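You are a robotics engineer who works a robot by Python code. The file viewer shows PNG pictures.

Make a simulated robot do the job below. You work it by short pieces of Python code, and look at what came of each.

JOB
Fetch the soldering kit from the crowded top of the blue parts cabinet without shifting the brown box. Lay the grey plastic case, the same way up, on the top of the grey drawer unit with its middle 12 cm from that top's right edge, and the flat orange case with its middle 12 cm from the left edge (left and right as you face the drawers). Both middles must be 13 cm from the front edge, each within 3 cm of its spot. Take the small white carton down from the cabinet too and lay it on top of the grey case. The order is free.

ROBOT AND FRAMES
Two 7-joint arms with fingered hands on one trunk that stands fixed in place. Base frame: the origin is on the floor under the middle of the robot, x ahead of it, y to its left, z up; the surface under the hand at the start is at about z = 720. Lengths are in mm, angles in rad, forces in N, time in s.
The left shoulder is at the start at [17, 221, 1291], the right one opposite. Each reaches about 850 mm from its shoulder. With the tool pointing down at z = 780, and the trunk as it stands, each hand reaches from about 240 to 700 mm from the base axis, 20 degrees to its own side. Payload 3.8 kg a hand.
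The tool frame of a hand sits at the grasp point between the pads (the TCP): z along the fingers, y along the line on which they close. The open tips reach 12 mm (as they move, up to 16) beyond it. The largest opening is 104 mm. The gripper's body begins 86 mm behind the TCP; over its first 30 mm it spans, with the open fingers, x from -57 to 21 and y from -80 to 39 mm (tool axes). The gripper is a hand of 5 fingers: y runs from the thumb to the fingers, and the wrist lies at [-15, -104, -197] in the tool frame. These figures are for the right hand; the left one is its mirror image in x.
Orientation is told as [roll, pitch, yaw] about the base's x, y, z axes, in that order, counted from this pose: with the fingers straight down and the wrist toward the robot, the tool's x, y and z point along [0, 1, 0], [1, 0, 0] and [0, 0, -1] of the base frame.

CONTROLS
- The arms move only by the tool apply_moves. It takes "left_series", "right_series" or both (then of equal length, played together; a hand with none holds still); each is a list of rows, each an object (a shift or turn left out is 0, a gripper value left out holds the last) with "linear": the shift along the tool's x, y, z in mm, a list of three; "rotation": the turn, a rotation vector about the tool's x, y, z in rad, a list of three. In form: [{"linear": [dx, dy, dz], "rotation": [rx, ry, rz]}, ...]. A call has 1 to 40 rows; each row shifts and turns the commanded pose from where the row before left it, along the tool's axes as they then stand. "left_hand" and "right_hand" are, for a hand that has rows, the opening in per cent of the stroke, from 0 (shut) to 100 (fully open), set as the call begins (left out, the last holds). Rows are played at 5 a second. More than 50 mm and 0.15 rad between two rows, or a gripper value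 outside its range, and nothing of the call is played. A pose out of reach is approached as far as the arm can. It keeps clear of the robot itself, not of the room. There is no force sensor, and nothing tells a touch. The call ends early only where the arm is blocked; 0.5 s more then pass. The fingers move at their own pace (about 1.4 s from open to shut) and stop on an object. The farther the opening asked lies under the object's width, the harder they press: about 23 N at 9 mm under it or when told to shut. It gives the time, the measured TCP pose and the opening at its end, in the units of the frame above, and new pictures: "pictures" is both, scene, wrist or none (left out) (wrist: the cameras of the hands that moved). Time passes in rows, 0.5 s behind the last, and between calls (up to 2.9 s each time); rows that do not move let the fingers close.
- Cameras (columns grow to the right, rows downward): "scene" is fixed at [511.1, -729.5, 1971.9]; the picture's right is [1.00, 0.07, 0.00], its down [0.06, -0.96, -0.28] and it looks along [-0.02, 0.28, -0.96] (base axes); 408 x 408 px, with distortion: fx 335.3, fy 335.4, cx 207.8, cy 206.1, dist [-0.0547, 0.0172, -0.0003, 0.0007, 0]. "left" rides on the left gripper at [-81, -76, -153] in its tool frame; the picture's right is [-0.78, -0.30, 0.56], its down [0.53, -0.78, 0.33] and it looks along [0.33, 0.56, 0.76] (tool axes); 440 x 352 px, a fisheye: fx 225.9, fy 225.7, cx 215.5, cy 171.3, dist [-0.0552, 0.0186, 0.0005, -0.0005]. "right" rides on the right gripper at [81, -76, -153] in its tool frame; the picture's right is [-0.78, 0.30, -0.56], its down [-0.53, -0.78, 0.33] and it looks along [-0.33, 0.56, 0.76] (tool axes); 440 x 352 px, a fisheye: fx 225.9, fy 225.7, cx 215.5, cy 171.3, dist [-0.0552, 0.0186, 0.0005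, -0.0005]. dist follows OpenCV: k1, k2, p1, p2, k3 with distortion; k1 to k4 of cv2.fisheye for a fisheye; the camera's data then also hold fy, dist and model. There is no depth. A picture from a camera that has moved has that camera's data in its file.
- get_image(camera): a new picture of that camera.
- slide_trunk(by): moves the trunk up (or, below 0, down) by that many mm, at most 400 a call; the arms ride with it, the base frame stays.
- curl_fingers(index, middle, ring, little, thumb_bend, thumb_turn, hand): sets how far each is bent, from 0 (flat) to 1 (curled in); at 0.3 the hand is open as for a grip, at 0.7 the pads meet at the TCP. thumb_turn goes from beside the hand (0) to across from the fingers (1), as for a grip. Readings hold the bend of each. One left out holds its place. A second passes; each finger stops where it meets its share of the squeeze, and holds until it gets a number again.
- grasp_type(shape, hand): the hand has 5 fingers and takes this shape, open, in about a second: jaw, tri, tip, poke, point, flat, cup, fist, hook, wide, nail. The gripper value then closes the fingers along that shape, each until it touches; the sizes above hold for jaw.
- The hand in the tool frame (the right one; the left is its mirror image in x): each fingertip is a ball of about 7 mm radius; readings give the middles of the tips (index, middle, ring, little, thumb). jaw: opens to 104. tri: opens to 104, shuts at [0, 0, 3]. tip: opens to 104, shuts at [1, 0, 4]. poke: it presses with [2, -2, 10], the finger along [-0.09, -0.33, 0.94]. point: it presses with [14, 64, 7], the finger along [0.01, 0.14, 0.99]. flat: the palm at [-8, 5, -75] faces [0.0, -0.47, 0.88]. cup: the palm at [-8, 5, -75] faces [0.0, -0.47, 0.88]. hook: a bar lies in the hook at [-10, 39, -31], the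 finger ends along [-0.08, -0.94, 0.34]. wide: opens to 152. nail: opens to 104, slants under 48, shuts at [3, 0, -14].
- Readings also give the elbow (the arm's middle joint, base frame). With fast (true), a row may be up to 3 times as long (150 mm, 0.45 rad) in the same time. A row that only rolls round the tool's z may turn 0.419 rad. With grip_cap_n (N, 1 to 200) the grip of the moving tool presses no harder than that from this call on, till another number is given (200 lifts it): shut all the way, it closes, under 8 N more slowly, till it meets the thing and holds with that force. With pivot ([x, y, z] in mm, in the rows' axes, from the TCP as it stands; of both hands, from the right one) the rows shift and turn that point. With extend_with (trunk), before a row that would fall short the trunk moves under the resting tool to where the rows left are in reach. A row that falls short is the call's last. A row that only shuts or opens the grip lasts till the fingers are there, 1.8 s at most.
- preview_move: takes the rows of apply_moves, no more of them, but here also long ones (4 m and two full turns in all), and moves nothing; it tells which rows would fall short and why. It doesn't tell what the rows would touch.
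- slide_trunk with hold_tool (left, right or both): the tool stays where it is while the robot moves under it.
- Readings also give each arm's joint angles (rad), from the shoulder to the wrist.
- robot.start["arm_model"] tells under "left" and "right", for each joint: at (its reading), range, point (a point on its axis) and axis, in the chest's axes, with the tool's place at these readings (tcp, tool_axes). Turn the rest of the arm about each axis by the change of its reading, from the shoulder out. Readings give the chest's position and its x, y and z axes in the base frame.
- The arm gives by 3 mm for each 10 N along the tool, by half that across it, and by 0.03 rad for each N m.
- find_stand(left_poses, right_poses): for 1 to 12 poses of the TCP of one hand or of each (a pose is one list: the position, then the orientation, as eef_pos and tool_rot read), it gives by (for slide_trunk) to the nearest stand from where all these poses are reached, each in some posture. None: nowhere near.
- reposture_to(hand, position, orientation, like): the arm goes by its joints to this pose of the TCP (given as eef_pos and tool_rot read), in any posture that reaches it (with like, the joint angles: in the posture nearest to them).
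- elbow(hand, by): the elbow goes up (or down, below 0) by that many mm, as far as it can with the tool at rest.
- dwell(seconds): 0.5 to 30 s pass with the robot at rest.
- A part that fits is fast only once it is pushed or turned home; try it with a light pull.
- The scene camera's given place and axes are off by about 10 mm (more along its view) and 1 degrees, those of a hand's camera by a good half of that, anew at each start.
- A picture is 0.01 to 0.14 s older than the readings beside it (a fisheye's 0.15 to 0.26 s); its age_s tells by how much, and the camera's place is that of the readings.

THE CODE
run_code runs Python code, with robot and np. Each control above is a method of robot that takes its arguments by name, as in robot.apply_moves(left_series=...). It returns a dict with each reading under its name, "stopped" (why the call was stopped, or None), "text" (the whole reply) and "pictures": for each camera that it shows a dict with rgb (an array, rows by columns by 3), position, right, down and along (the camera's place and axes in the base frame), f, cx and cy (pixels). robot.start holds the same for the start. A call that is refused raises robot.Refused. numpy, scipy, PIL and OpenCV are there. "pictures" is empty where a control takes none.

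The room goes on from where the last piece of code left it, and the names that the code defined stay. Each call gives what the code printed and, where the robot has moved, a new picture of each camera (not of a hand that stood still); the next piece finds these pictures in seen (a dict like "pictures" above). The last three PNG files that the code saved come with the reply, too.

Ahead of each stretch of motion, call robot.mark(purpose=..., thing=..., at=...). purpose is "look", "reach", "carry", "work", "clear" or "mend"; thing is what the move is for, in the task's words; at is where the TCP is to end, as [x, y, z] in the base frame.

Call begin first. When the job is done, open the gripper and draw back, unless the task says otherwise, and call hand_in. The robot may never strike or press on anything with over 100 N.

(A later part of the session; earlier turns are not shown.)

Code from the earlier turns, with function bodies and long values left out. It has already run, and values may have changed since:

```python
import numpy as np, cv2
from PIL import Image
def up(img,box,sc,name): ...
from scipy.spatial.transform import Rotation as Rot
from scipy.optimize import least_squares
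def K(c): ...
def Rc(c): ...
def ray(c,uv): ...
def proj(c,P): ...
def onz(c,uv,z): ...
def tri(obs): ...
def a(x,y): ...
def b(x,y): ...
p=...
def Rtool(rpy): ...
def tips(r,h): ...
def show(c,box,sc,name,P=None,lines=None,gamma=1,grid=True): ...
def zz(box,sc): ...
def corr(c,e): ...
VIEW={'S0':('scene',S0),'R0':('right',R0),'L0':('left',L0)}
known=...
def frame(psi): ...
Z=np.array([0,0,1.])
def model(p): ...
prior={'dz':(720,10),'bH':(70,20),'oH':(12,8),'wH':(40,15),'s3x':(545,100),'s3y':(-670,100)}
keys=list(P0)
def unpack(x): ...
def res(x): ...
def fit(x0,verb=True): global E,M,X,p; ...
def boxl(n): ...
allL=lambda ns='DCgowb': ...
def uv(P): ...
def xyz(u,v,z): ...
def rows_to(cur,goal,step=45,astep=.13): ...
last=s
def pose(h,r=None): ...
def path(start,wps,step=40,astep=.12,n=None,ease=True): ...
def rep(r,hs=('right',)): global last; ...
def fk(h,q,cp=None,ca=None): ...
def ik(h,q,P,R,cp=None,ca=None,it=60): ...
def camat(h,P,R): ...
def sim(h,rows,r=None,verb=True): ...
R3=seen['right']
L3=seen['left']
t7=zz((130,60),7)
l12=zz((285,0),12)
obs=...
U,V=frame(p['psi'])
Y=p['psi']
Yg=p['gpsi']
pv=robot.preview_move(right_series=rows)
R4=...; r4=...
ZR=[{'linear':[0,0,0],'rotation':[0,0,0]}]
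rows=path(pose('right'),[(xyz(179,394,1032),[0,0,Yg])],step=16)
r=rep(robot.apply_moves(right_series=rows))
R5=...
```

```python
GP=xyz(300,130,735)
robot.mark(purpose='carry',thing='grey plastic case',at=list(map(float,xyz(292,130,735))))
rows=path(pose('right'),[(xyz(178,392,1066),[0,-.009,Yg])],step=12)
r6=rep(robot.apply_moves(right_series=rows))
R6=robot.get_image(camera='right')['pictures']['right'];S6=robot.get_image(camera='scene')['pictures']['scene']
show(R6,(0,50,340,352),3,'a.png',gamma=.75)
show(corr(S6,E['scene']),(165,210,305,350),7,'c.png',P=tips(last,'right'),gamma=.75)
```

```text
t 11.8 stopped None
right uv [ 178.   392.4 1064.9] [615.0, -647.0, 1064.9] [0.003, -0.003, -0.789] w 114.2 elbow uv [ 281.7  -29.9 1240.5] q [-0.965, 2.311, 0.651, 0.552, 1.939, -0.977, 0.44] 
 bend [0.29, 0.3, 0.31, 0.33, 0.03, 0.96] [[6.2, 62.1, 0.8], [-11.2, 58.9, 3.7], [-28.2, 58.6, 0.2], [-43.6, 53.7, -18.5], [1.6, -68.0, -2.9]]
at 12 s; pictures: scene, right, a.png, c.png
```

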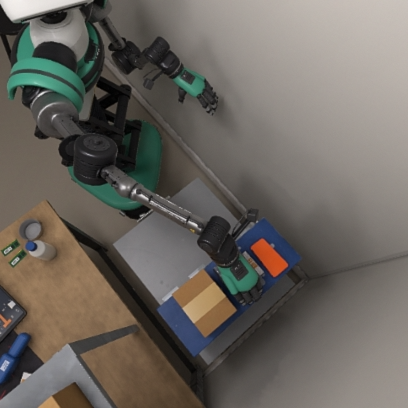

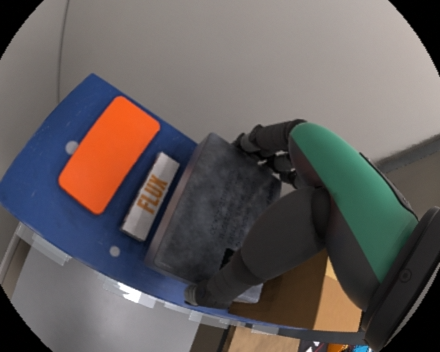

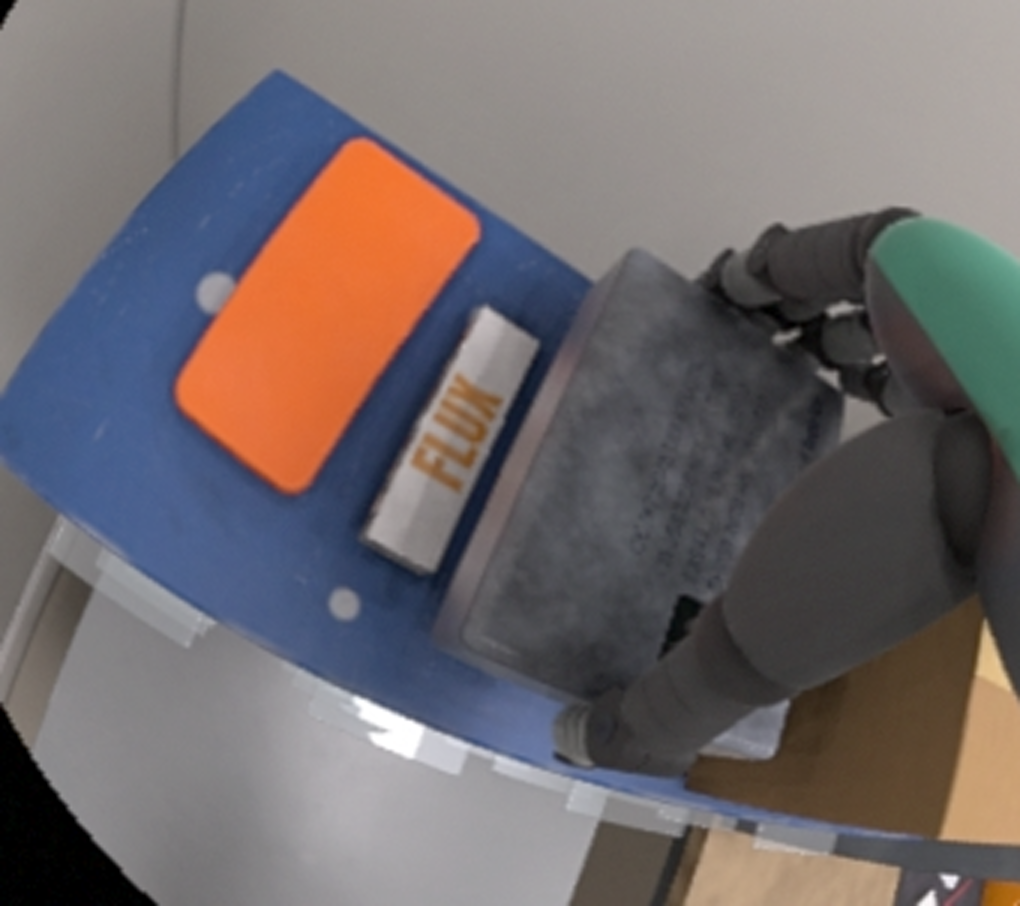

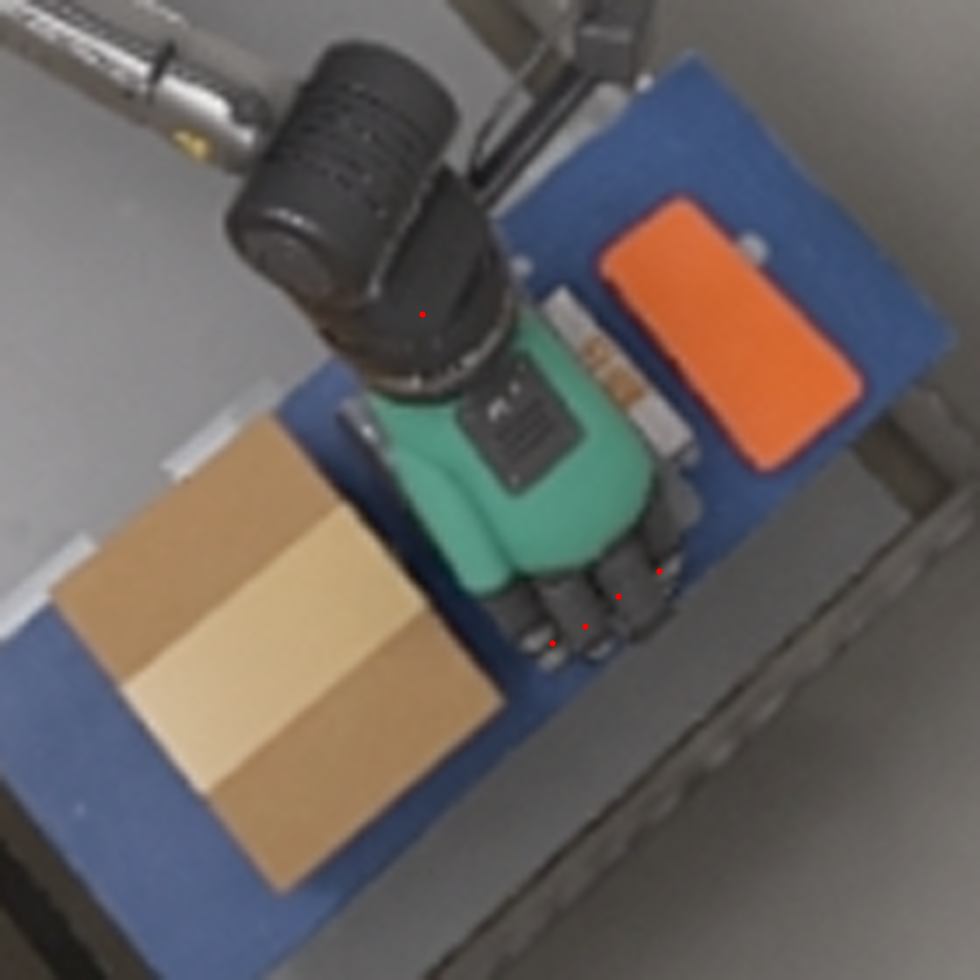

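```python
o0=[0,0,Yg]
rows=path(pose('right'),[(xyz(179,300,1070),o0),(xyz(195,205,1040),o0),(xyz(255,150,920),o0),(xyz(291,133,765),o0)],step=36)
q,_,_=sim('right',rows)
pv=robot.preview_move(right_series=rows);print(pv['text'])
```

```text
[ 177.1  372.4 1067.5] [-0.8, 2.23, 0.56, 0.8, 1.83, -0.96, 0.58] 0.0 elbow [ 315.5  -37.8 1261.6] wrist [ 191.7  267.3 1264.4]
[ 176.9  336.6 1069.7] [-0.58, 2.14, 0.45, 1.1, 1.67, -0.98, 0.76] 0.0 elbow [ 356.6  -52.9 1276.9] wrist [ 191.3  231.8 1266.7]
[ 178.8  301.7 1070. ] [-0.39, 2.05, 0.37, 1.32, 1.54, -1.04, 0.88] 0.0 elbow [ 390.2  -66.5 1278.5] wrist [ 193.1  197.1 1267.2]
[ 181.   264.2 1065.3] [-0.2, 1.95, 0.28, 1.53, 1.41, -1.12, 0.99] 0.0 elbow [ 422.2  -78.9 1267.5] wrist [ 195.2  159.7 1262.5]
[ 185.   227.4 1053.3] [0.03, 1.82, 0.15, 1.72, 1.27, -1.24, 1.06] 0.0 elbow [ 451.6  -88.3 1238.1] wrist [ 199.2  122.8 1250.4]
[ 196.9  203.  1038.1] [0.49, 1.72, -0.27, 1.85, 1.18, -1.3, 1.08] 0.0 elbow [ 473.3  -99.3 1210.3] wrist [ 211.2   98.5 1235.3]
[ 213.7  186.7 1016. ] [0.57, 1.89, -0.5, 1.94, 1.24, -1.13, 1.17] 0.0 elbow [ 484.3 -121.8 1247. ] wrist [ 227.9   82.1 1213.2]
[229.9 171.6 985.8] [0.61, 1.98, -0.66, 2.02, 1.21, -1.0, 1.25] 0.0 elbow [ 490.2 -136.5 1263.3] wrist [ 244.1   67.1 1183. ]
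[244.2 158.9 951.9] [0.61, 2.02, -0.79, 2.07, 1.12, -0.9, 1.34] 0.0 elbow [ 492.6 -143.3 1269.8] wrist [ 258.4   54.4 1149.1]
[255.4 149.7 918.6] [0.6, 2.02, -0.89, 2.1, 1.01, -0.83, 1.43] 0.0 elbow [ 493.1 -142.9 1268.1] wrist [ 269.6   45.1 1115.8]
[264.9 142.9 886.2] [0.58, 2.0, -0.97, 2.1, 0.89, -0.78, 1.52] 0.0 elbow [ 492.9 -138.4 1260.8] wrist [ 279.1   38.3 1083.3]
[274.  137.5 852.5] [0.57, 1.95, -1.05, 2.09, 0.76, -0.74, 1.62] 0.0 elbow [ 492.3 -131.8 1248.8] wrist [ 288.2   32.9 1049.7]
[282.2 134.  817.6] [0.55, 1.89, -1.12, 2.05, 0.63, -0.71, 1.71] 0.0 elbow [ 491.  -123.4 1232.1] wrist [ 296.4   29.4 1014.8]
[288.7 132.7 781.6] [0.54, 1.82, -1.18, 1.99, 0.51, -0.69, 1.79] 0.0 elbow [ 488.1 -114.1 1211. ] wrist [302.9  28.1 978.8]
[291. 133. 765.] [0.53, 1.78, -1.21, 1.95, 0.46, -0.68, 1.83] 0.0 elbow [ 486.1 -109.9 1200.1] wrist [305.2  28.4 962.2]
every row is in reach
right fingertips at the last pose, as now bent (base frame): [[397.0, -585.0, 765.0], [383.0, -595.0, 762.0], [370.0, -606.0, 766.0], [357.0, -614.0, 784.0], [302.0, -496.0, 769.0]]
at 12 s; pictures: scene
```

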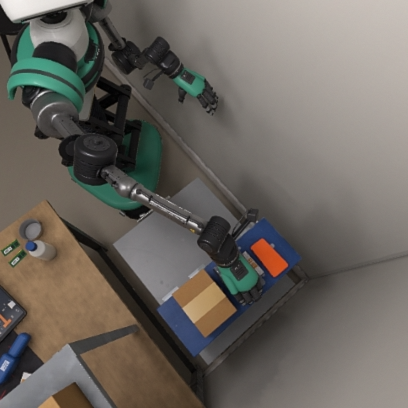

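```python
r7=rep(robot.apply_moves(right_series=rows),('right','left'));print(r7['chest position'])
R7=robot.get_image(camera='right')['pictures']['right'];S7=robot.get_image(camera='scene')['pictures']['scene'];L7=robot.get_image(camera='left')['pictures']['left']
show(corr(R7,E['right']),(0,0,440,352),2.5,'a.png',gamma=.75,lines=allL('DC'))
show(corr(S7,E['scene']),(100,160,330,390),4.5,'c.png',P=tips(last,'right'),gamma=.75,lines=allL('D'))
show(corr(L7,E['left']),(300,0,440,260),4,'b.png',gamma=.75,lines=allL('DC'))
```

```text
t 15.4 stopped None
right uv [293.5 132.8 764.9] [349.3, -546.4, 764.9] [0.001, 0.0, -0.784] w 113.1 elbow uv [ 487.6 -110.6 1205.9] q [0.508, 1.784, -1.194, 1.95, 0.456, -0.667, 1.834] 
 bend [0.3, 0.3, 0.3, 0.34, 0.12, 0.96] [[5.6, 61.2, 0.7], [-10.3, 58.4, 3.5], [-27.2, 59.0, 0.9], [-41.6, 52.4, -17.2], [0.9, -67.2, -2.5]]
left uv [-101.2 -122.5  968.6] [445.5, -86.3, 968.6] [-0.008, -0.17, -0.374] w 103.4 elbow uv [ -69.6 -486.8  910.5] q [0.476, -0.204, -0.695, 2.059, -0.188, -1.682, 0.279] 
 bend [0.3, 0.3, 0.3, 0.3, 0.3, 0.97] [[-6.0, 58.3, 3.0], [10.5, 58.4, 4.5], [28.4, 60.3, -0.6], [43.5, 57.2, -18.8], [-0.3, -59.1, 1.8]]
[5.6, 0.3, 1172.4]
at 15 s; pictures: scene, right, a.png, c.png, b.png
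```

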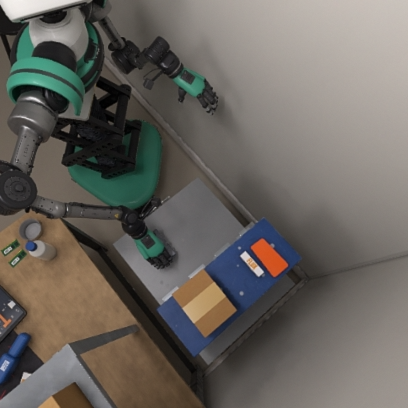

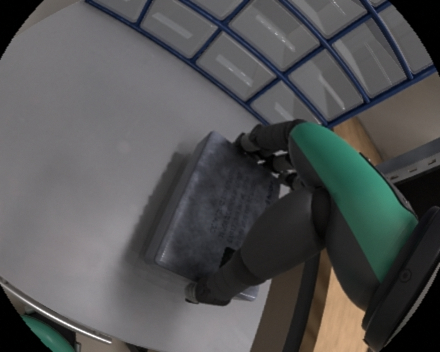

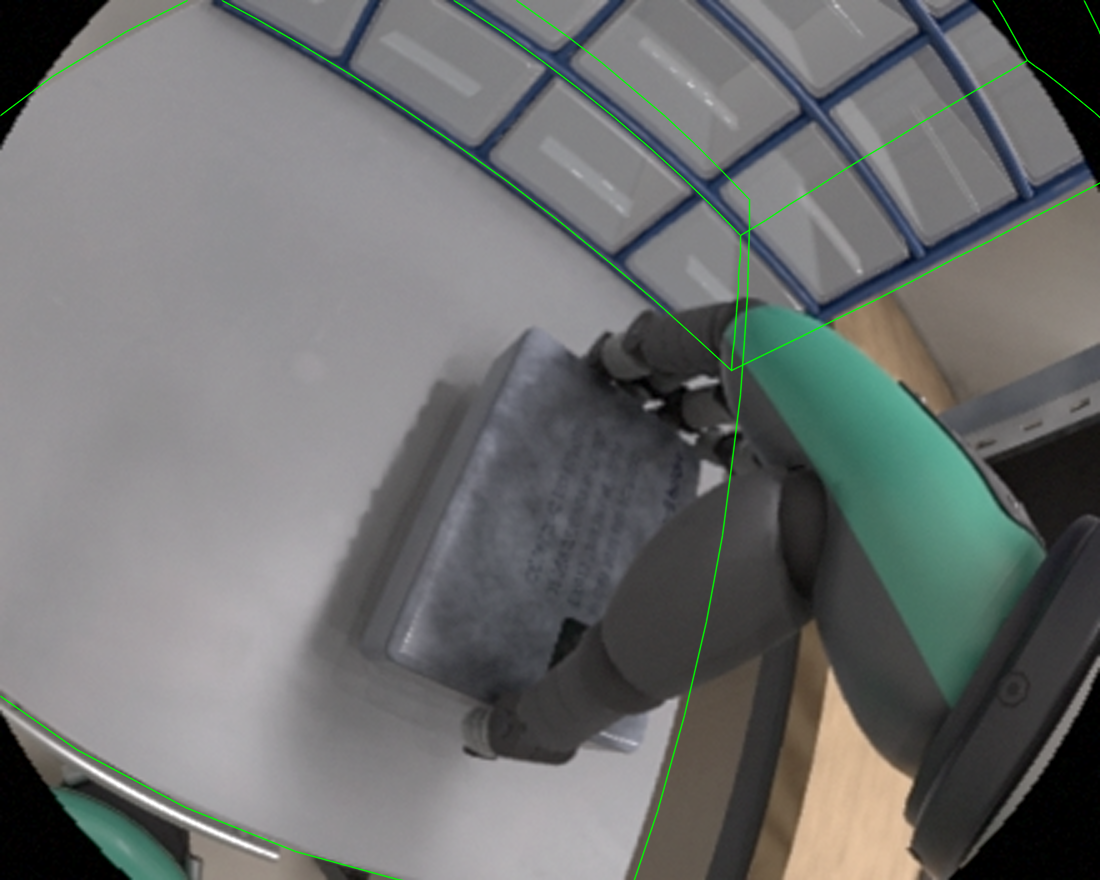

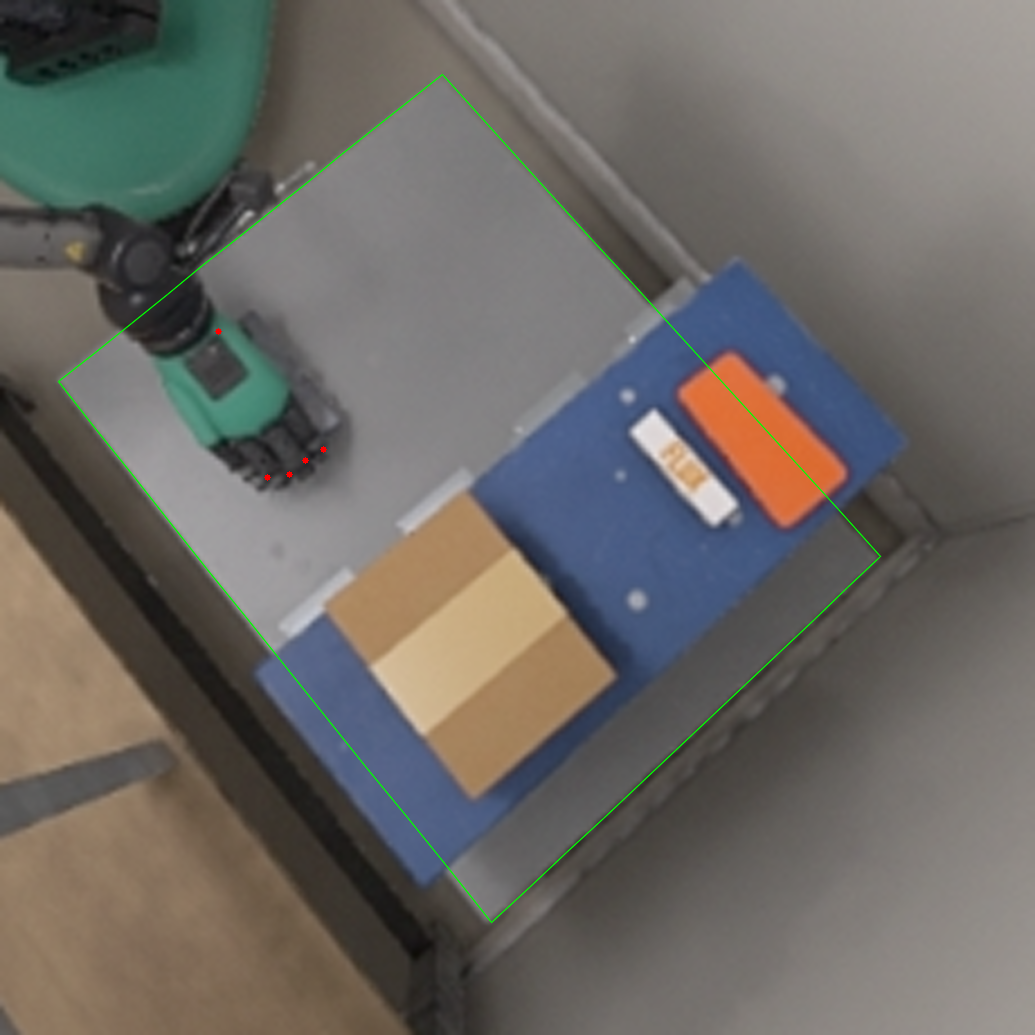

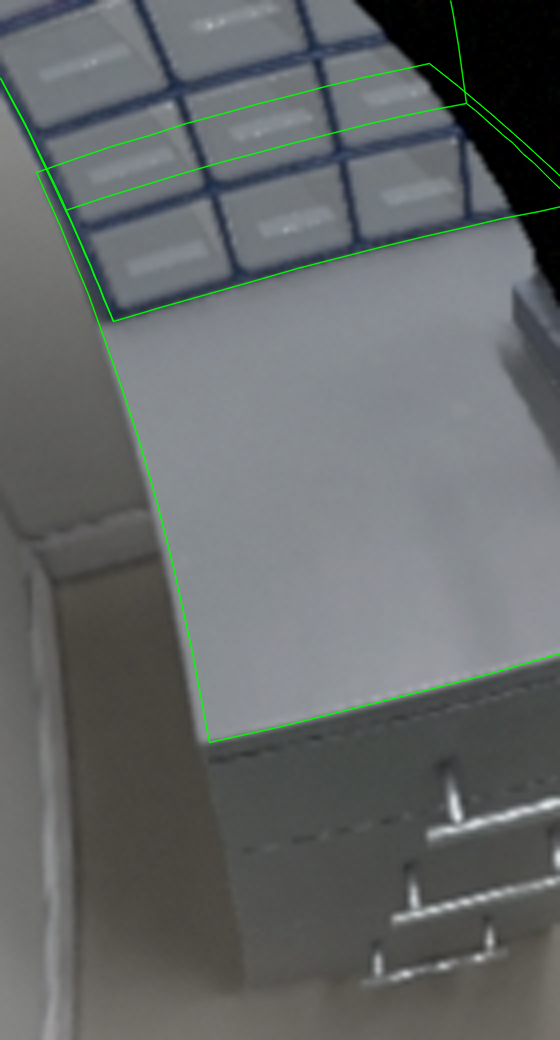

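```python
show(R5,(135,115,295,315),5,'a.png',gamma=.6)
show(R7,(135,115,295,315),5,'b.png',gamma=.6)
# track the lid's texture from the grasp picture to now
c5=corr(R5,E['right']);c7=corr(R7,E['right'])
u_,v_=frame(Yg);gc=np.array([p['gx'],p['gy'],p['cz']+p['gH']])
print(uv(onz(c5,(215,130),gc[2])),uv(onz(c5,(156.7,268.3),gc[2])),uv(onz(c5,(257.3,302.7),gc[2])))
pts5=[onz(c5,x,gc[2]) for x in((215,130),(156.7,268.3),(257.3,302.7))]
def f(x):
    R=Rot.from_rotvec(x[3:]).as_matrix();P=(np.array(pts5)-gc)@R.T+x[:3]
    return (proj(c7,P)-np.array([(213.0,131.0),(155,263.7),(255.7,300.5)])).ravel()
x=least_squares(f,np.r_[xyz(300,130,780),0,0,0]).x
print(uv(x[:3]),np.degrees([x[3:]@U,x[3:]@V,x[5]]))
```

```text
[ 140.1  442.6 1049.4] [ 138.6  333.2 1049.4] [ 220.6  332.9 1049.4]
[301.7 133.4 778. ] [-1.3 -1.4 -0.4]
at 15 s; pictures: a.png, b.png
```

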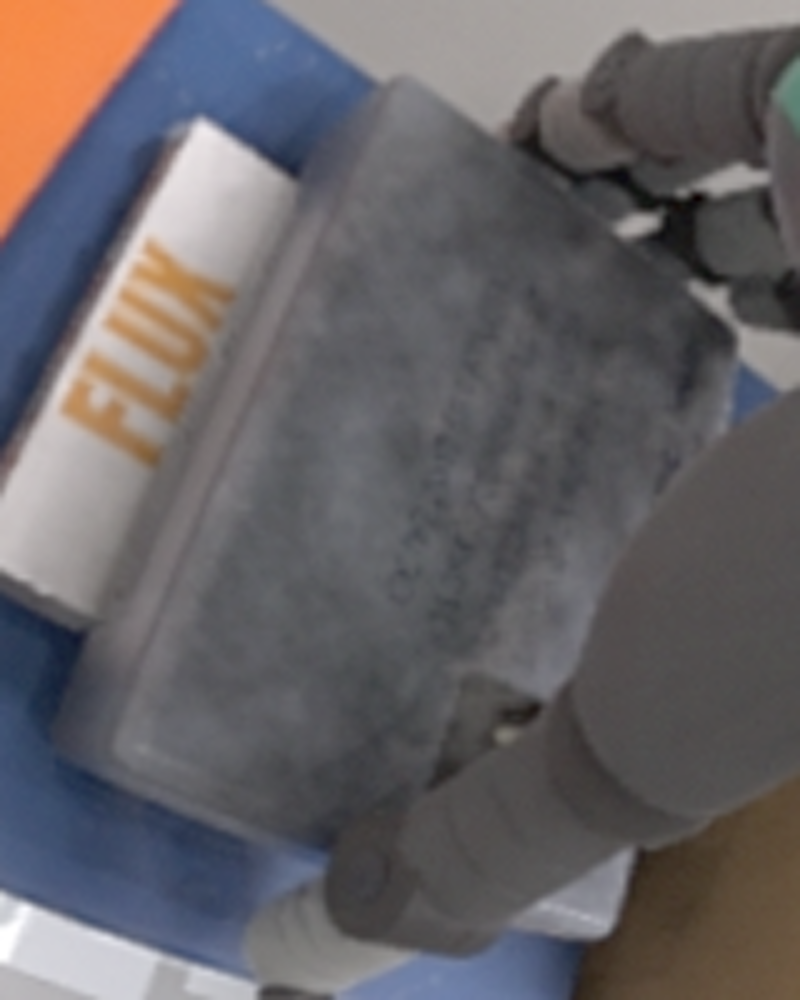

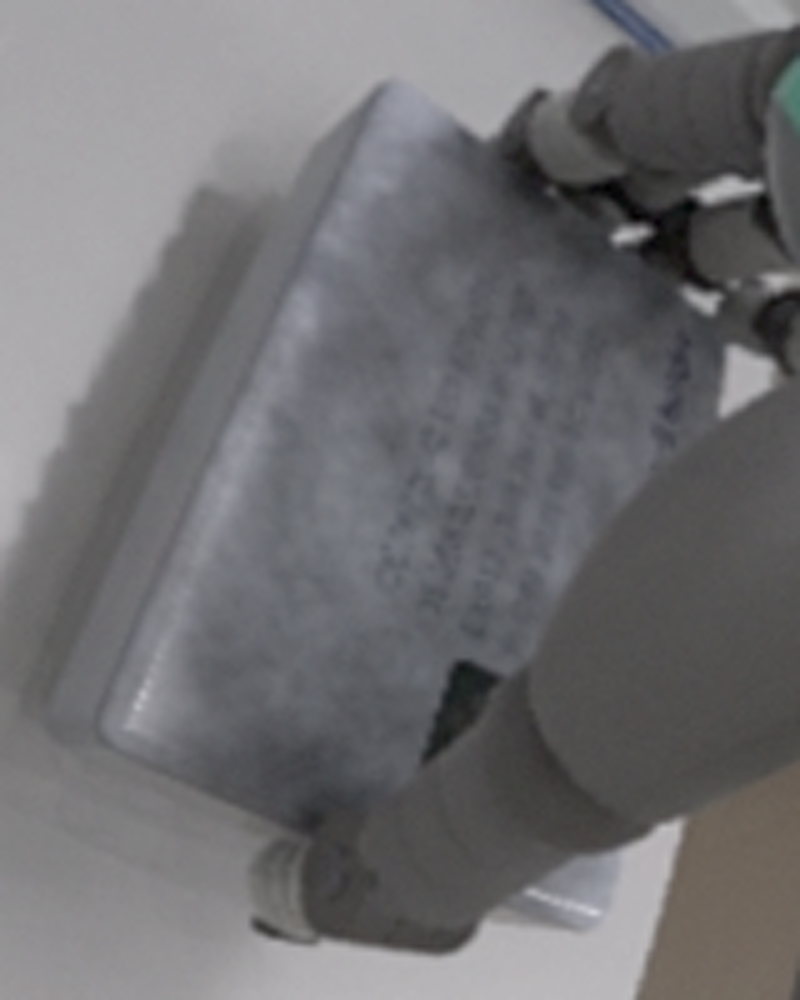

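```python
rows=path(pose('right'),[(xyz(292.5,131.5,737),[0,0,Y])],step=9)
r=rep(robot.apply_moves(right_series=rows))
R8=robot.get_image(camera='right')['pictures']['right']
show(R8,(110,100,295,330),4,'a.png',gamma=.6)
```

```text
t 16.9 stopped None
right uv [291.6 129.7 739. ] [348.4, -542.9, 739.0] [0.001, -0.004, -0.786] w 110.5 elbow uv [ 482.4 -102.1 1182.6] q [0.496, 1.714, -1.222, 1.899, 0.37, -0.668, 1.897] 
 bend [0.3, 0.3, 0.31, 0.3, 0.13, 0.96] [[5.6, 61.2, 0.7], [-10.5, 59.4, 3.9], [-27.2, 57.9, 1.1], [-42.4, 58.1, -20.1], [0.7, -68.6, -1.9]]
at 17 s; pictures: scene, right, a.png
```

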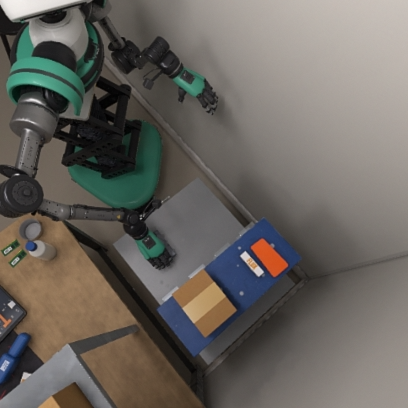

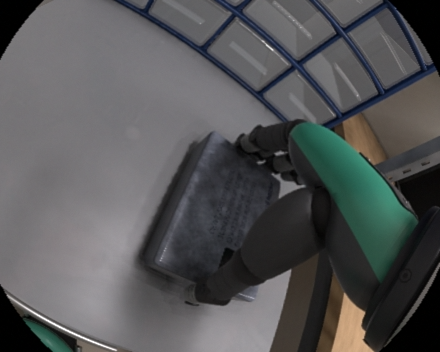

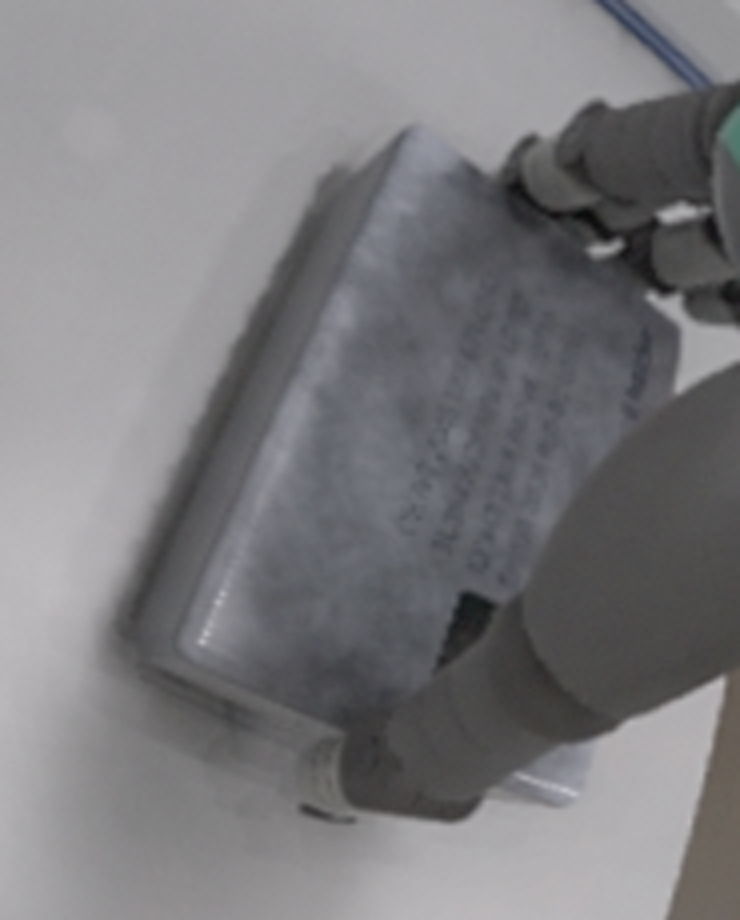

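```python
robot.mark(purpose='clear',thing='grey plastic case',at=list(map(float,xyz(290,130,800))))
r9=rep(robot.apply_moves(right_series=ZR,right_hand=92))
R9=robot.get_image(camera='right')['pictures']['right']
show(R9,(110,100,295,330),4,'a.png',gamma=.6)
Yw=p['wpsi'];ow=[0,0,Yw]
rows=path(pose('right'),[(xyz(288,130,800),[0,0,Y]),(xyz(190,160,1000),ow),(xyz(145,230,1085),ow),(xyz(129,389,1070),ow)],step=42)
q,_,_=sim('right',rows)
print(robot.preview_move(right_series=rows)['text'])
show(R4,(0,60,200,280),5,'b.png',gamma=.8)
show(R6,(0,60,200,280),5,'c.png',gamma=.8)
```

```text
t 18.4 stopped None
right uv [291.6 131.1 737.4] [349.4, -543.9, 737.4] [0.001, 0.001, -0.784] w 139.7 elbow uv [ 479.7 -105.3 1184.5] q [0.494, 1.71, -1.22, 1.895, 0.379, -0.668, 1.887] 
 bend [0.19, 0.2, 0.18, 0.07, 0.0, 1.0] [[6.0, 77.4, -10.0], [-10.8, 76.4, -8.0], [-27.3, 77.2, -10.7], [-44.1, 72.2, -32.0], [-0.6, -78.3, -9.0]]
[290.9 130.8 760.1] [0.5, 1.77, -1.2, 1.94, 0.43, -0.67, 1.85] 0.0 elbow [ 484.1 -108.1 1199.3] wrist [305.8  26.4 957.3]
[288. 130. 800.] [0.52, 1.87, -1.15, 2.03, 0.55, -0.68, 1.78] 0.0 elbow [ 488.6 -119.3 1227.5] wrist [303.   25.5 997.2]
[279.4 129.8 838.4] [0.54, 1.95, -1.08, 2.09, 0.68, -0.71, 1.69] 0.0 elbow [ 490.4 -129.8 1249.8] wrist [ 294.2   25.3 1035.6]
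[262.9 131.3 876.1] [0.55, 2.0, -0.98, 2.14, 0.82, -0.77, 1.6] 0.0 elbow [ 490.5 -136.9 1264. ] wrist [ 277.5   26.8 1073.3]
[241.9 135.1 912.9] [0.56, 2.01, -0.86, 2.15, 0.96, -0.86, 1.51] 0.0 elbow [ 489.7 -138.8 1269. ] wrist [ 256.2   30.6 1110.1]
[219.5 142.  948.4] [0.57, 1.98, -0.73, 2.13, 1.07, -0.97, 1.42] 0.0 elbow [ 488.1 -134.4 1264.8] wrist [ 233.6   37.4 1145.6]
[199.1 152.5 982.3] [0.56, 1.91, -0.58, 2.08, 1.14, -1.1, 1.34] 0.0 elbow [ 484.5 -124.  1251.9] wrist [ 213.1   47.9 1179.5]
[ 183.2  167.7 1015.7] [0.53, 1.8, -0.4, 2.0, 1.16, -1.25, 1.24] 0.0 elbow [ 477.8 -108.4 1228.7] wrist [ 197.    63.1 1212.9]
[ 167.5  190.  1053.5] [0.59, 1.39, -0.13, 1.87, 0.94, -1.63, 1.0] 0.0 elbow [ 443.5  -74.4 1131.6] wrist [ 181.3   85.4 1250.7]
[ 152.1  216.6 1080.9] [0.92, 1.21, -0.29, 1.71, 0.8, -1.75, 0.86] 0.0 elbow [ 397.1  -51.5 1110. ] wrist [ 165.9  112.  1278.1]
[ 138.7  245.1 1085. ] [1.06, 1.1, -0.38, 1.56, 0.71, -1.74, 0.77] 0.0 elbow [ 365.3  -39.7 1106.9] wrist [ 152.5  140.5 1282.2]
[ 130.8  280.  1084.2] [1.18, 1.01, -0.44, 1.37, 0.63, -1.68, 0.68] 0.0 elbow [ 336.4  -31.  1110.9] wrist [ 144.6  175.4 1281.4]
[ 127.7  321.1 1081.2] [1.32, 0.92, -0.49, 1.12, 0.56, -1.59, 0.58] 0.0 elbow [ 304.7  -23.9 1123.2] wrist [ 141.6  216.5 1278.4]
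[ 128.1  367.1 1074.6] [1.5, 0.79, -0.55, 0.74, 0.48, -1.42, 0.44] 0.0 elbow [ 262.9  -19.7 1152.5] wrist [ 141.9  262.5 1271.7]
[ 129.  389. 1070.] [1.68, 0.68, -0.59, 0.4, 0.43, -1.27, 0.34] 0.0 elbow [ 230.1  -23.3 1188.9] wrist [ 142.9  284.4 1267.2]
every row is in reach
right fingertips at the last pose, as now bent (base frame): [[706.0, -660.0, 1079.0], [694.0, -672.0, 1078.0], [682.0, -684.0, 1081.0], [668.0, -692.0, 1102.0], [593.0, -554.0, 1079.0]]
at 18 s; pictures: scene, right, a.png, b.png, c.png
```

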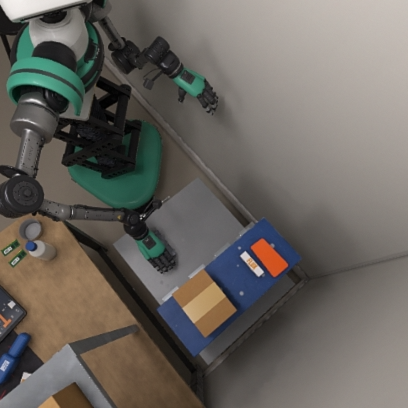

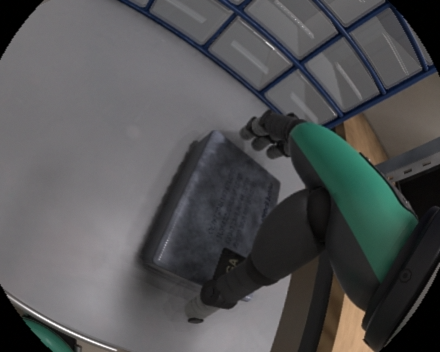

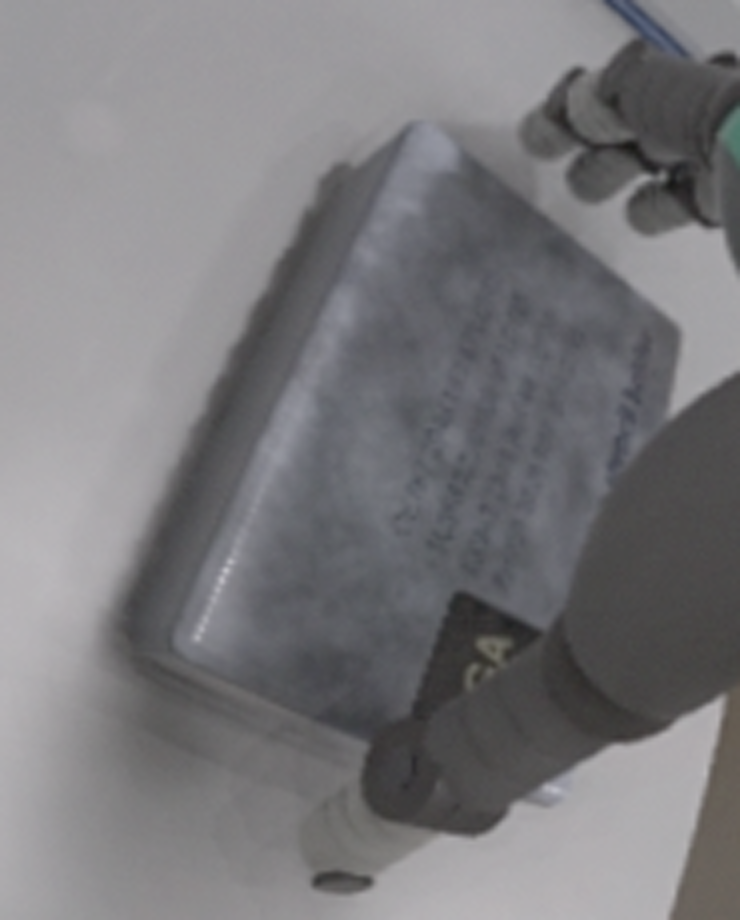

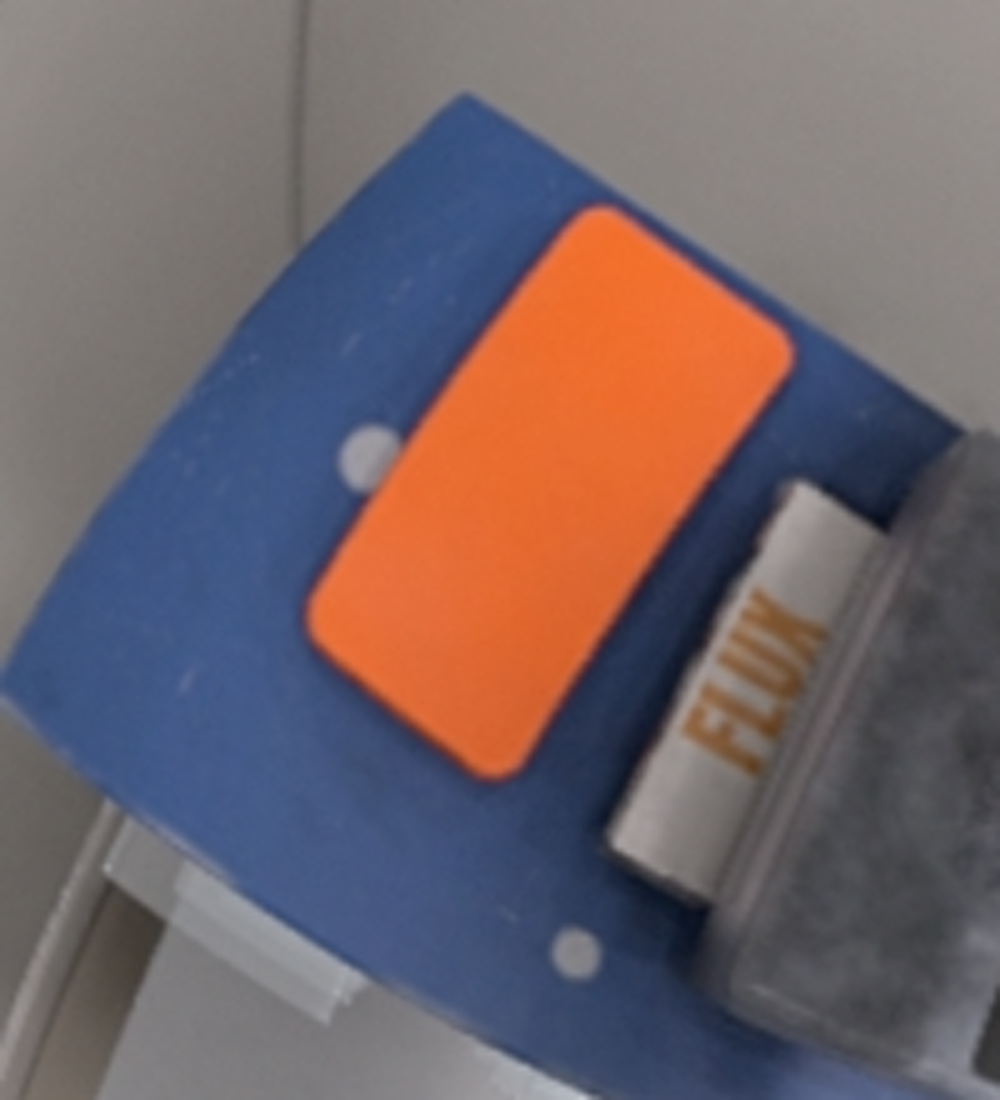

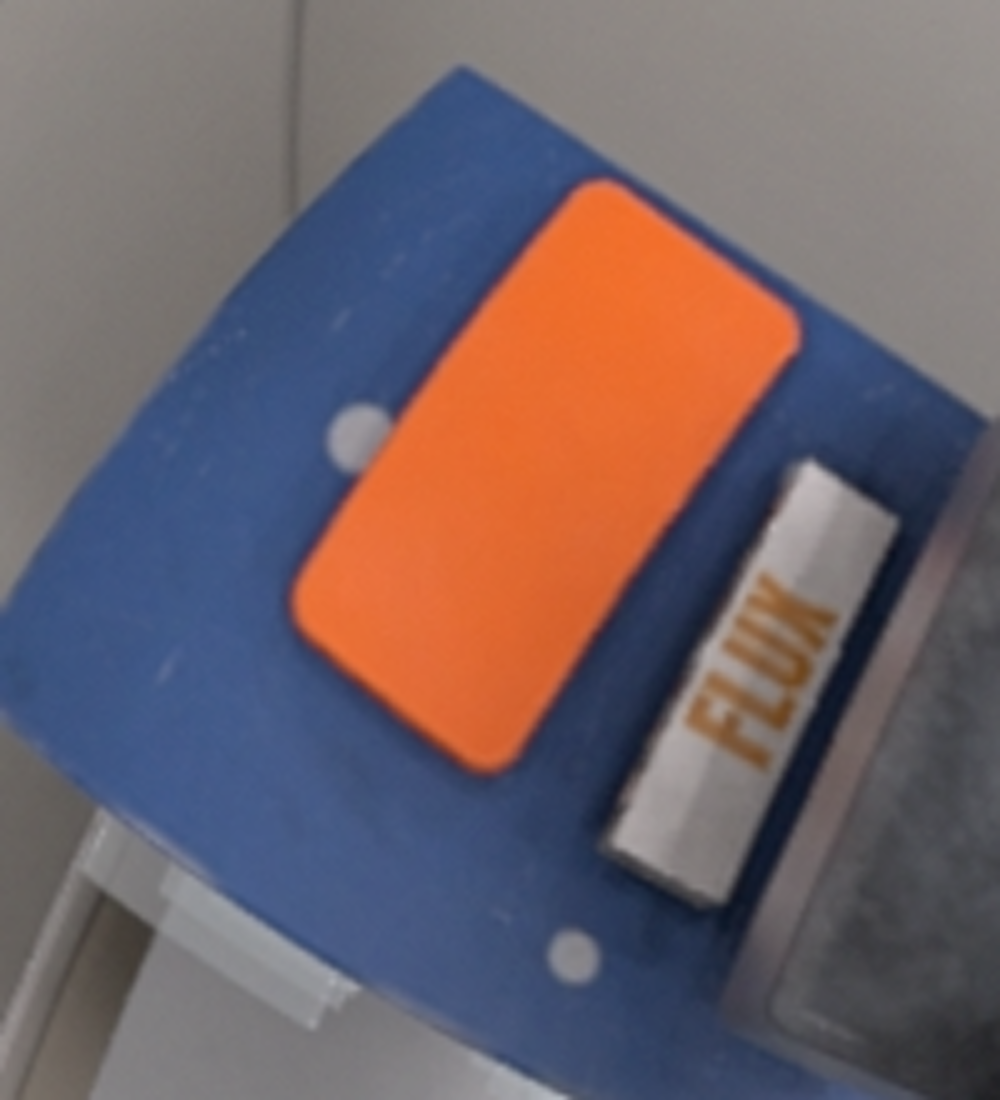

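```python
VIEW.update({'R4':('right',R4),'R5':('right',R5),'R6':('right',R6),'R7':('right',R7),'R9':('right',R9)})
w5=zz((0,60),5); y3=zz((0,50),3); k4=zz((110,50),4); n4=zz((110,100),4)
T4=tips(r4,'right');T9=tips(r9,'right')
known+=[('R4',T4[0],k4(549,327),.7),('R4',T4[1],k4(601,367),.7),('R4',T4[2],k4(659,400),.7),('R9',T9[0],n4(548,132),.7),('R9',T9[1],n4(593,176),.7),('R9',T9[2],n4(652,208),.7)]
obs=[o for o in obs if o[1][0]!='o']
obs+=[('R4','s1',w5(576,953),.3),('R4','s2',w5(372,459),.3),('R4','CBL',w5(464,90),.5),('R4','CFL',w5(-2,683),1),('R4','wFL',w5(608,846),.5),('R4','wBL',w5(800,480),.5),('R4','label',k4(398,856),.5),
('R6','s1',w5(574,957),.3),('R6','s2',w5(361,438),.3),('R6','CBL',w5(462,63),.5),('R6','wFL',w5(607,843),.5),('R6','wBL',w5(807,457),.5),('R6','wBR',w5(898,519),.5),('R6','wFR',w5(719,904),.5),
('R5','s1',y3(360,609),.3),('R5','s2',y3(214,245),.3),('R5','CBL',y3(290,11),.5),('R5','wFL',y3(387,526),.5),('R5','wBL',y3(526,266),.5),
('R7','spot',(310/2.5-.3,367/2.5-.3),.7),('R9','spot',n4(93,127),.6)]
for k in ('ox','oy','opsi','oL','oW','oH'): prior[k]=(p[k],1)
VK=[k for k in VIEW if k[0]!='S']
_model=model
def model(p):
    M=_model(p)
    for i in '123': M['s'+i]=M['s'+i]-Z*1.8
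    return M
def vcams(x):
    p,E=unpack(x);n0=len(keys)+18
    C={k:corr(c,E[n]) for k,(n,c) in VIEW.items()};C2=dict(C)
    for i,k in enumerate(VK): C2[k]=corr(C[k],x[n0+6*i:n0+6*i+6])
    return C,C2
def res(x):
    p,E=unpack(x);M=model(p);C,C2=vcams(x);r=[]
    for k,P,uv_,sg in known: r+=list((proj(C[k],P)[0]-uv_)/sg)
    for k,n,uv_,sg in obs: r+=list((proj(C2[k],M[n])[0]-uv_)/sg)
    for k,(m,sg) in prior.items(): r.append((p[k]-m)/sg)
    r+=list(E['scene']/[8,8,14,.013,.013,.013])
    for n in('right','left'): r+=list(E[n]/[6,6,10,.012,.012,.012])
    r+=list(x[len(keys)+18:]/np.tile([.7,.7,.7,.0025,.0025,.0025],len(VK)))
    return np.array(r)
fit(np.r_[X,np.zeros(6*len(VK))])
U,V=frame(p['psi']);O=M['DFL']*[1,1,0];Y=p['psi']
for n in 'Cgwb': print(n,[uv(M[n+k]) for k in('FL','FR','BR','BL')])
C,C2=vcams(X)
import matplotlib; matplotlib.use('Agg'); import matplotlib.pyplot as plt
def ocont(c):
    im=cv2.resize(c['rgb'],None,fx=4,fy=4,interpolation=cv2.INTER_CUBIC).astype(float)
    sc=im[...,0]-im[...,2];m=(sc>120)&(im[...,0]>1.6*im[...,1])
    n,l,st,ce=cv2.connectedComponentsWithStats(m.astype(np.uint8));i=1+np.argmax(st[1:,4])
    reg=cv2.dilate((l==i).astype(np.uint8),np.ones((17,17)))>0
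    r_=im[...,0];hi=np.median(r_[l==i]);lo=np.median(r_[reg&(sc<0)])
    cs,_=cv2.findContours((reg&(r_>(hi+lo)/2)&(sc>20)).astype(np.uint8),cv2.RETR_EXTERNAL,cv2.CHAIN_APPROX_NONE)
    return (max(cs,key=len)[::3,0,:]+.5)/4-.5
OC={k:ocont(C2[k]) for k in('S0','R1','R3','R4','R5','R6')}
fig,ax=plt.subplots(1,3,figsize=(15,10))
for a_,h in zip(ax,(8,12,16)):
    for k,cn in OC.items():
        P=np.array([uv(onz(C2[k],q_,p['cz']+h)) for q_ in cn]);a_.plot(P[:,0],P[:,1],lw=.8,label=k)
    a_.set_aspect('equal');a_.grid();a_.set_title(str(h));a_.legend()
plt.tight_layout();plt.savefig('a.png',dpi=80)
show(C2['R6'],(0,60,200,280),5,'c.png',gamma=.8,lines=allL('Cw'))
```

```text
cost 46.75168859759145
{'psi': (-0.784, 0.005), 'dx': (465.5, 1.7), 'dy': (-241.0, 1.4), 'dz': (718.9, 2.6), 'dW': (419.3, 2.3), 'dD': (551.9, 4.2), 'cpsi': (-0.782, 0.004), 'cx': (679.5, 1.2), 'cy': (-469.4, 1.2), 'cz': (1017.2, 1.3), 'cW': (400.1, 2.0), 'cD': (159.0, 1.1), 's1x': (612.6, 0.8), 's1y': (-566.2, 1.0), 's2x': (706.7, 1.0), 's2y': (-552.3, 1.1), 's3x': (565.3, 1.2), 's3y': (-687.0, 1.5), 'spx': (431.0, 1.2), 'spy': (-499.6, 1.4), 'gx': (612.3, 0.9), 'gy': (-653.1, 1.2), 'gpsi': (-0.789, 0.006), 'gL': (116.6, 1.1), 'gW': (85.7, 0.8), 'gH': (29.3, 1.0), 'lx': (575.6, 0.7), 'ly': (-633.3, 1.1), 'ox': (692.6, 1.0), 'oy': (-587.8, 1.0), 'opsi': (-0.809, 1.0), 'oL': (107.1, 1.0), 'oW': (50.2, 1.0), 'oH': (9.3, 1.0), 'wx': (648.5, 0.8), 'wy': (-610.5, 1.1), 'wpsi': (-0.791, 0.005), 'wL': (77.9, 0.6), 'wW': (20.1, 0.4), 'wH': (13.8, 1.1), 'bx': (522.6, 1.0), 'by': (-725.6, 1.5), 'bpsi': (-0.81, 0.008), 'bL': (130.3, 1.3), 'bW': (99.8, 1.4), 'bH': (98.9, 1.8)}
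scene [-0.3  6.8  6.3] [ 0.4  1.3 -0.9]
right [-4.8  1.3 14. ] [-1.  -0.3  0. ]
left [-7.  -1.9 -6.2] [ 0.1 -0.5  0.1]
out R1 gFL [ 1.1 -0. ]
out L1 s1 [0.1 1. ]
out R3 CFL [ 0.1 -1.8]
out R4 CFL [-0.8  2.2]
C [array([  10.6,  312.8, 1017.2]), array([ 410.8,  313.5, 1017.2]), array([ 410.5,  472.5, 1017.2]), array([  10.3,  471.7, 1017.2])]
g [array([ 145. ,  336.9, 1046.4]), array([ 230.7,  336.5, 1046.4]), array([ 231.3,  453. , 1046.4]), array([ 145.6,  453.4, 1046.4])]
w [array([ 122.1,  351.6, 1030.9]), array([ 142.2,  351.4, 1030.9]), array([ 142.7,  429.3, 1030.9]), array([ 122.7,  429.5, 1030.9])]
b [array([ 251.3,  318.7, 1116. ]), array([ 351.1,  316.1, 1116. ]), array([ 354.4,  446.4, 1116. ]), array([ 254.6,  448.9, 1116. ])]
Traceback (most recent call last):
  File "code26", line 36, in <module>
    import matplotlib; matplotlib.use('Agg'); import matplotlib.pyplot as plt
    ^^^^^^^^^^^^^^^^^
ModuleNotFoundError: No module named 'matplotlib'
at 18 s; pictures: none, as the robot has not moved
```

```python
def ocont(c):
    im=cv2.resize(c['rgb'],None,fx=4,fy=4,interpolation=cv2.INTER_CUBIC).astype(float)
    sc=im[...,0]-im[...,2];m=(sc>120)&(im[...,0]>1.6*im[...,1])
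    n,l,st,ce=cv2.connectedComponentsWithStats(m.astype(np.uint8));i=1+np.argmax(st[1:,4])
    reg=cv2.dilate((l==i).astype(np.uint8),np.ones((17,17)))>0
    r_=im[...,0];hi=np.median(r_[l==i]);lo=np.median(r_[reg&(sc<0)])
    cs,_=cv2.findContours((reg&(r_>(hi+lo)/2)&(sc>20)).astype(np.uint8),cv2.RETR_EXTERNAL,cv2.CHAIN_APPROX_NONE)
    return (max(cs,key=len)[::3,0,:]+.5)/4-.5
OC={k:ocont(C2[k]) for k in('S0','R1','R3','R4','R5','R6')}
cols=[(0,0,0),(255,0,0),(0,160,0),(0,0,255),(200,0,200),(0,170,170),(200,140,0)]
def plotO(hs,name,ks=None):
    ims=[]
    for h in hs:
        im=np.full((900,480,3),255,np.uint8);f=lambda P:np.c_[(P[:,0]-45)*6,(480-P[:,1])*6].round().astype(np.int32)
        for g in range(50,130,10): cv2.line(im,((g-45)*6,0),((g-45)*6,899),(220,220,220));cv2.putText(im,str(g),((g-45)*6,890),0,.4,(0,0,0))
        for g in range(340,480,10): cv2.line(im,(0,(480-g)*6),(479,(480-g)*6),(220,220,220));cv2.putText(im,str(g),(0,(480-g)*6),0,.4,(0,0,0))
        for (k,cn),co in zip(OC.items(),cols):
            P=np.array([uv(onz(C2[k],q_,p['cz']+h)) for q_ in cn]);cv2.polylines(im,[f(P)],True,co,1,cv2.LINE_AA)
        cv2.putText(im,'h=%g'%h,(200,30),0,.8,(0,0,0));ims.append(im)
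    Image.fromarray(np.hstack(ims)).save(name)
plotO((6,10,14),'a.png')
show(C2['R6'],(0,60,200,280),5,'c.png',gamma=.8,lines=allL('Cw'))
```

```text
at 18 s; pictures: a.png, c.png
```

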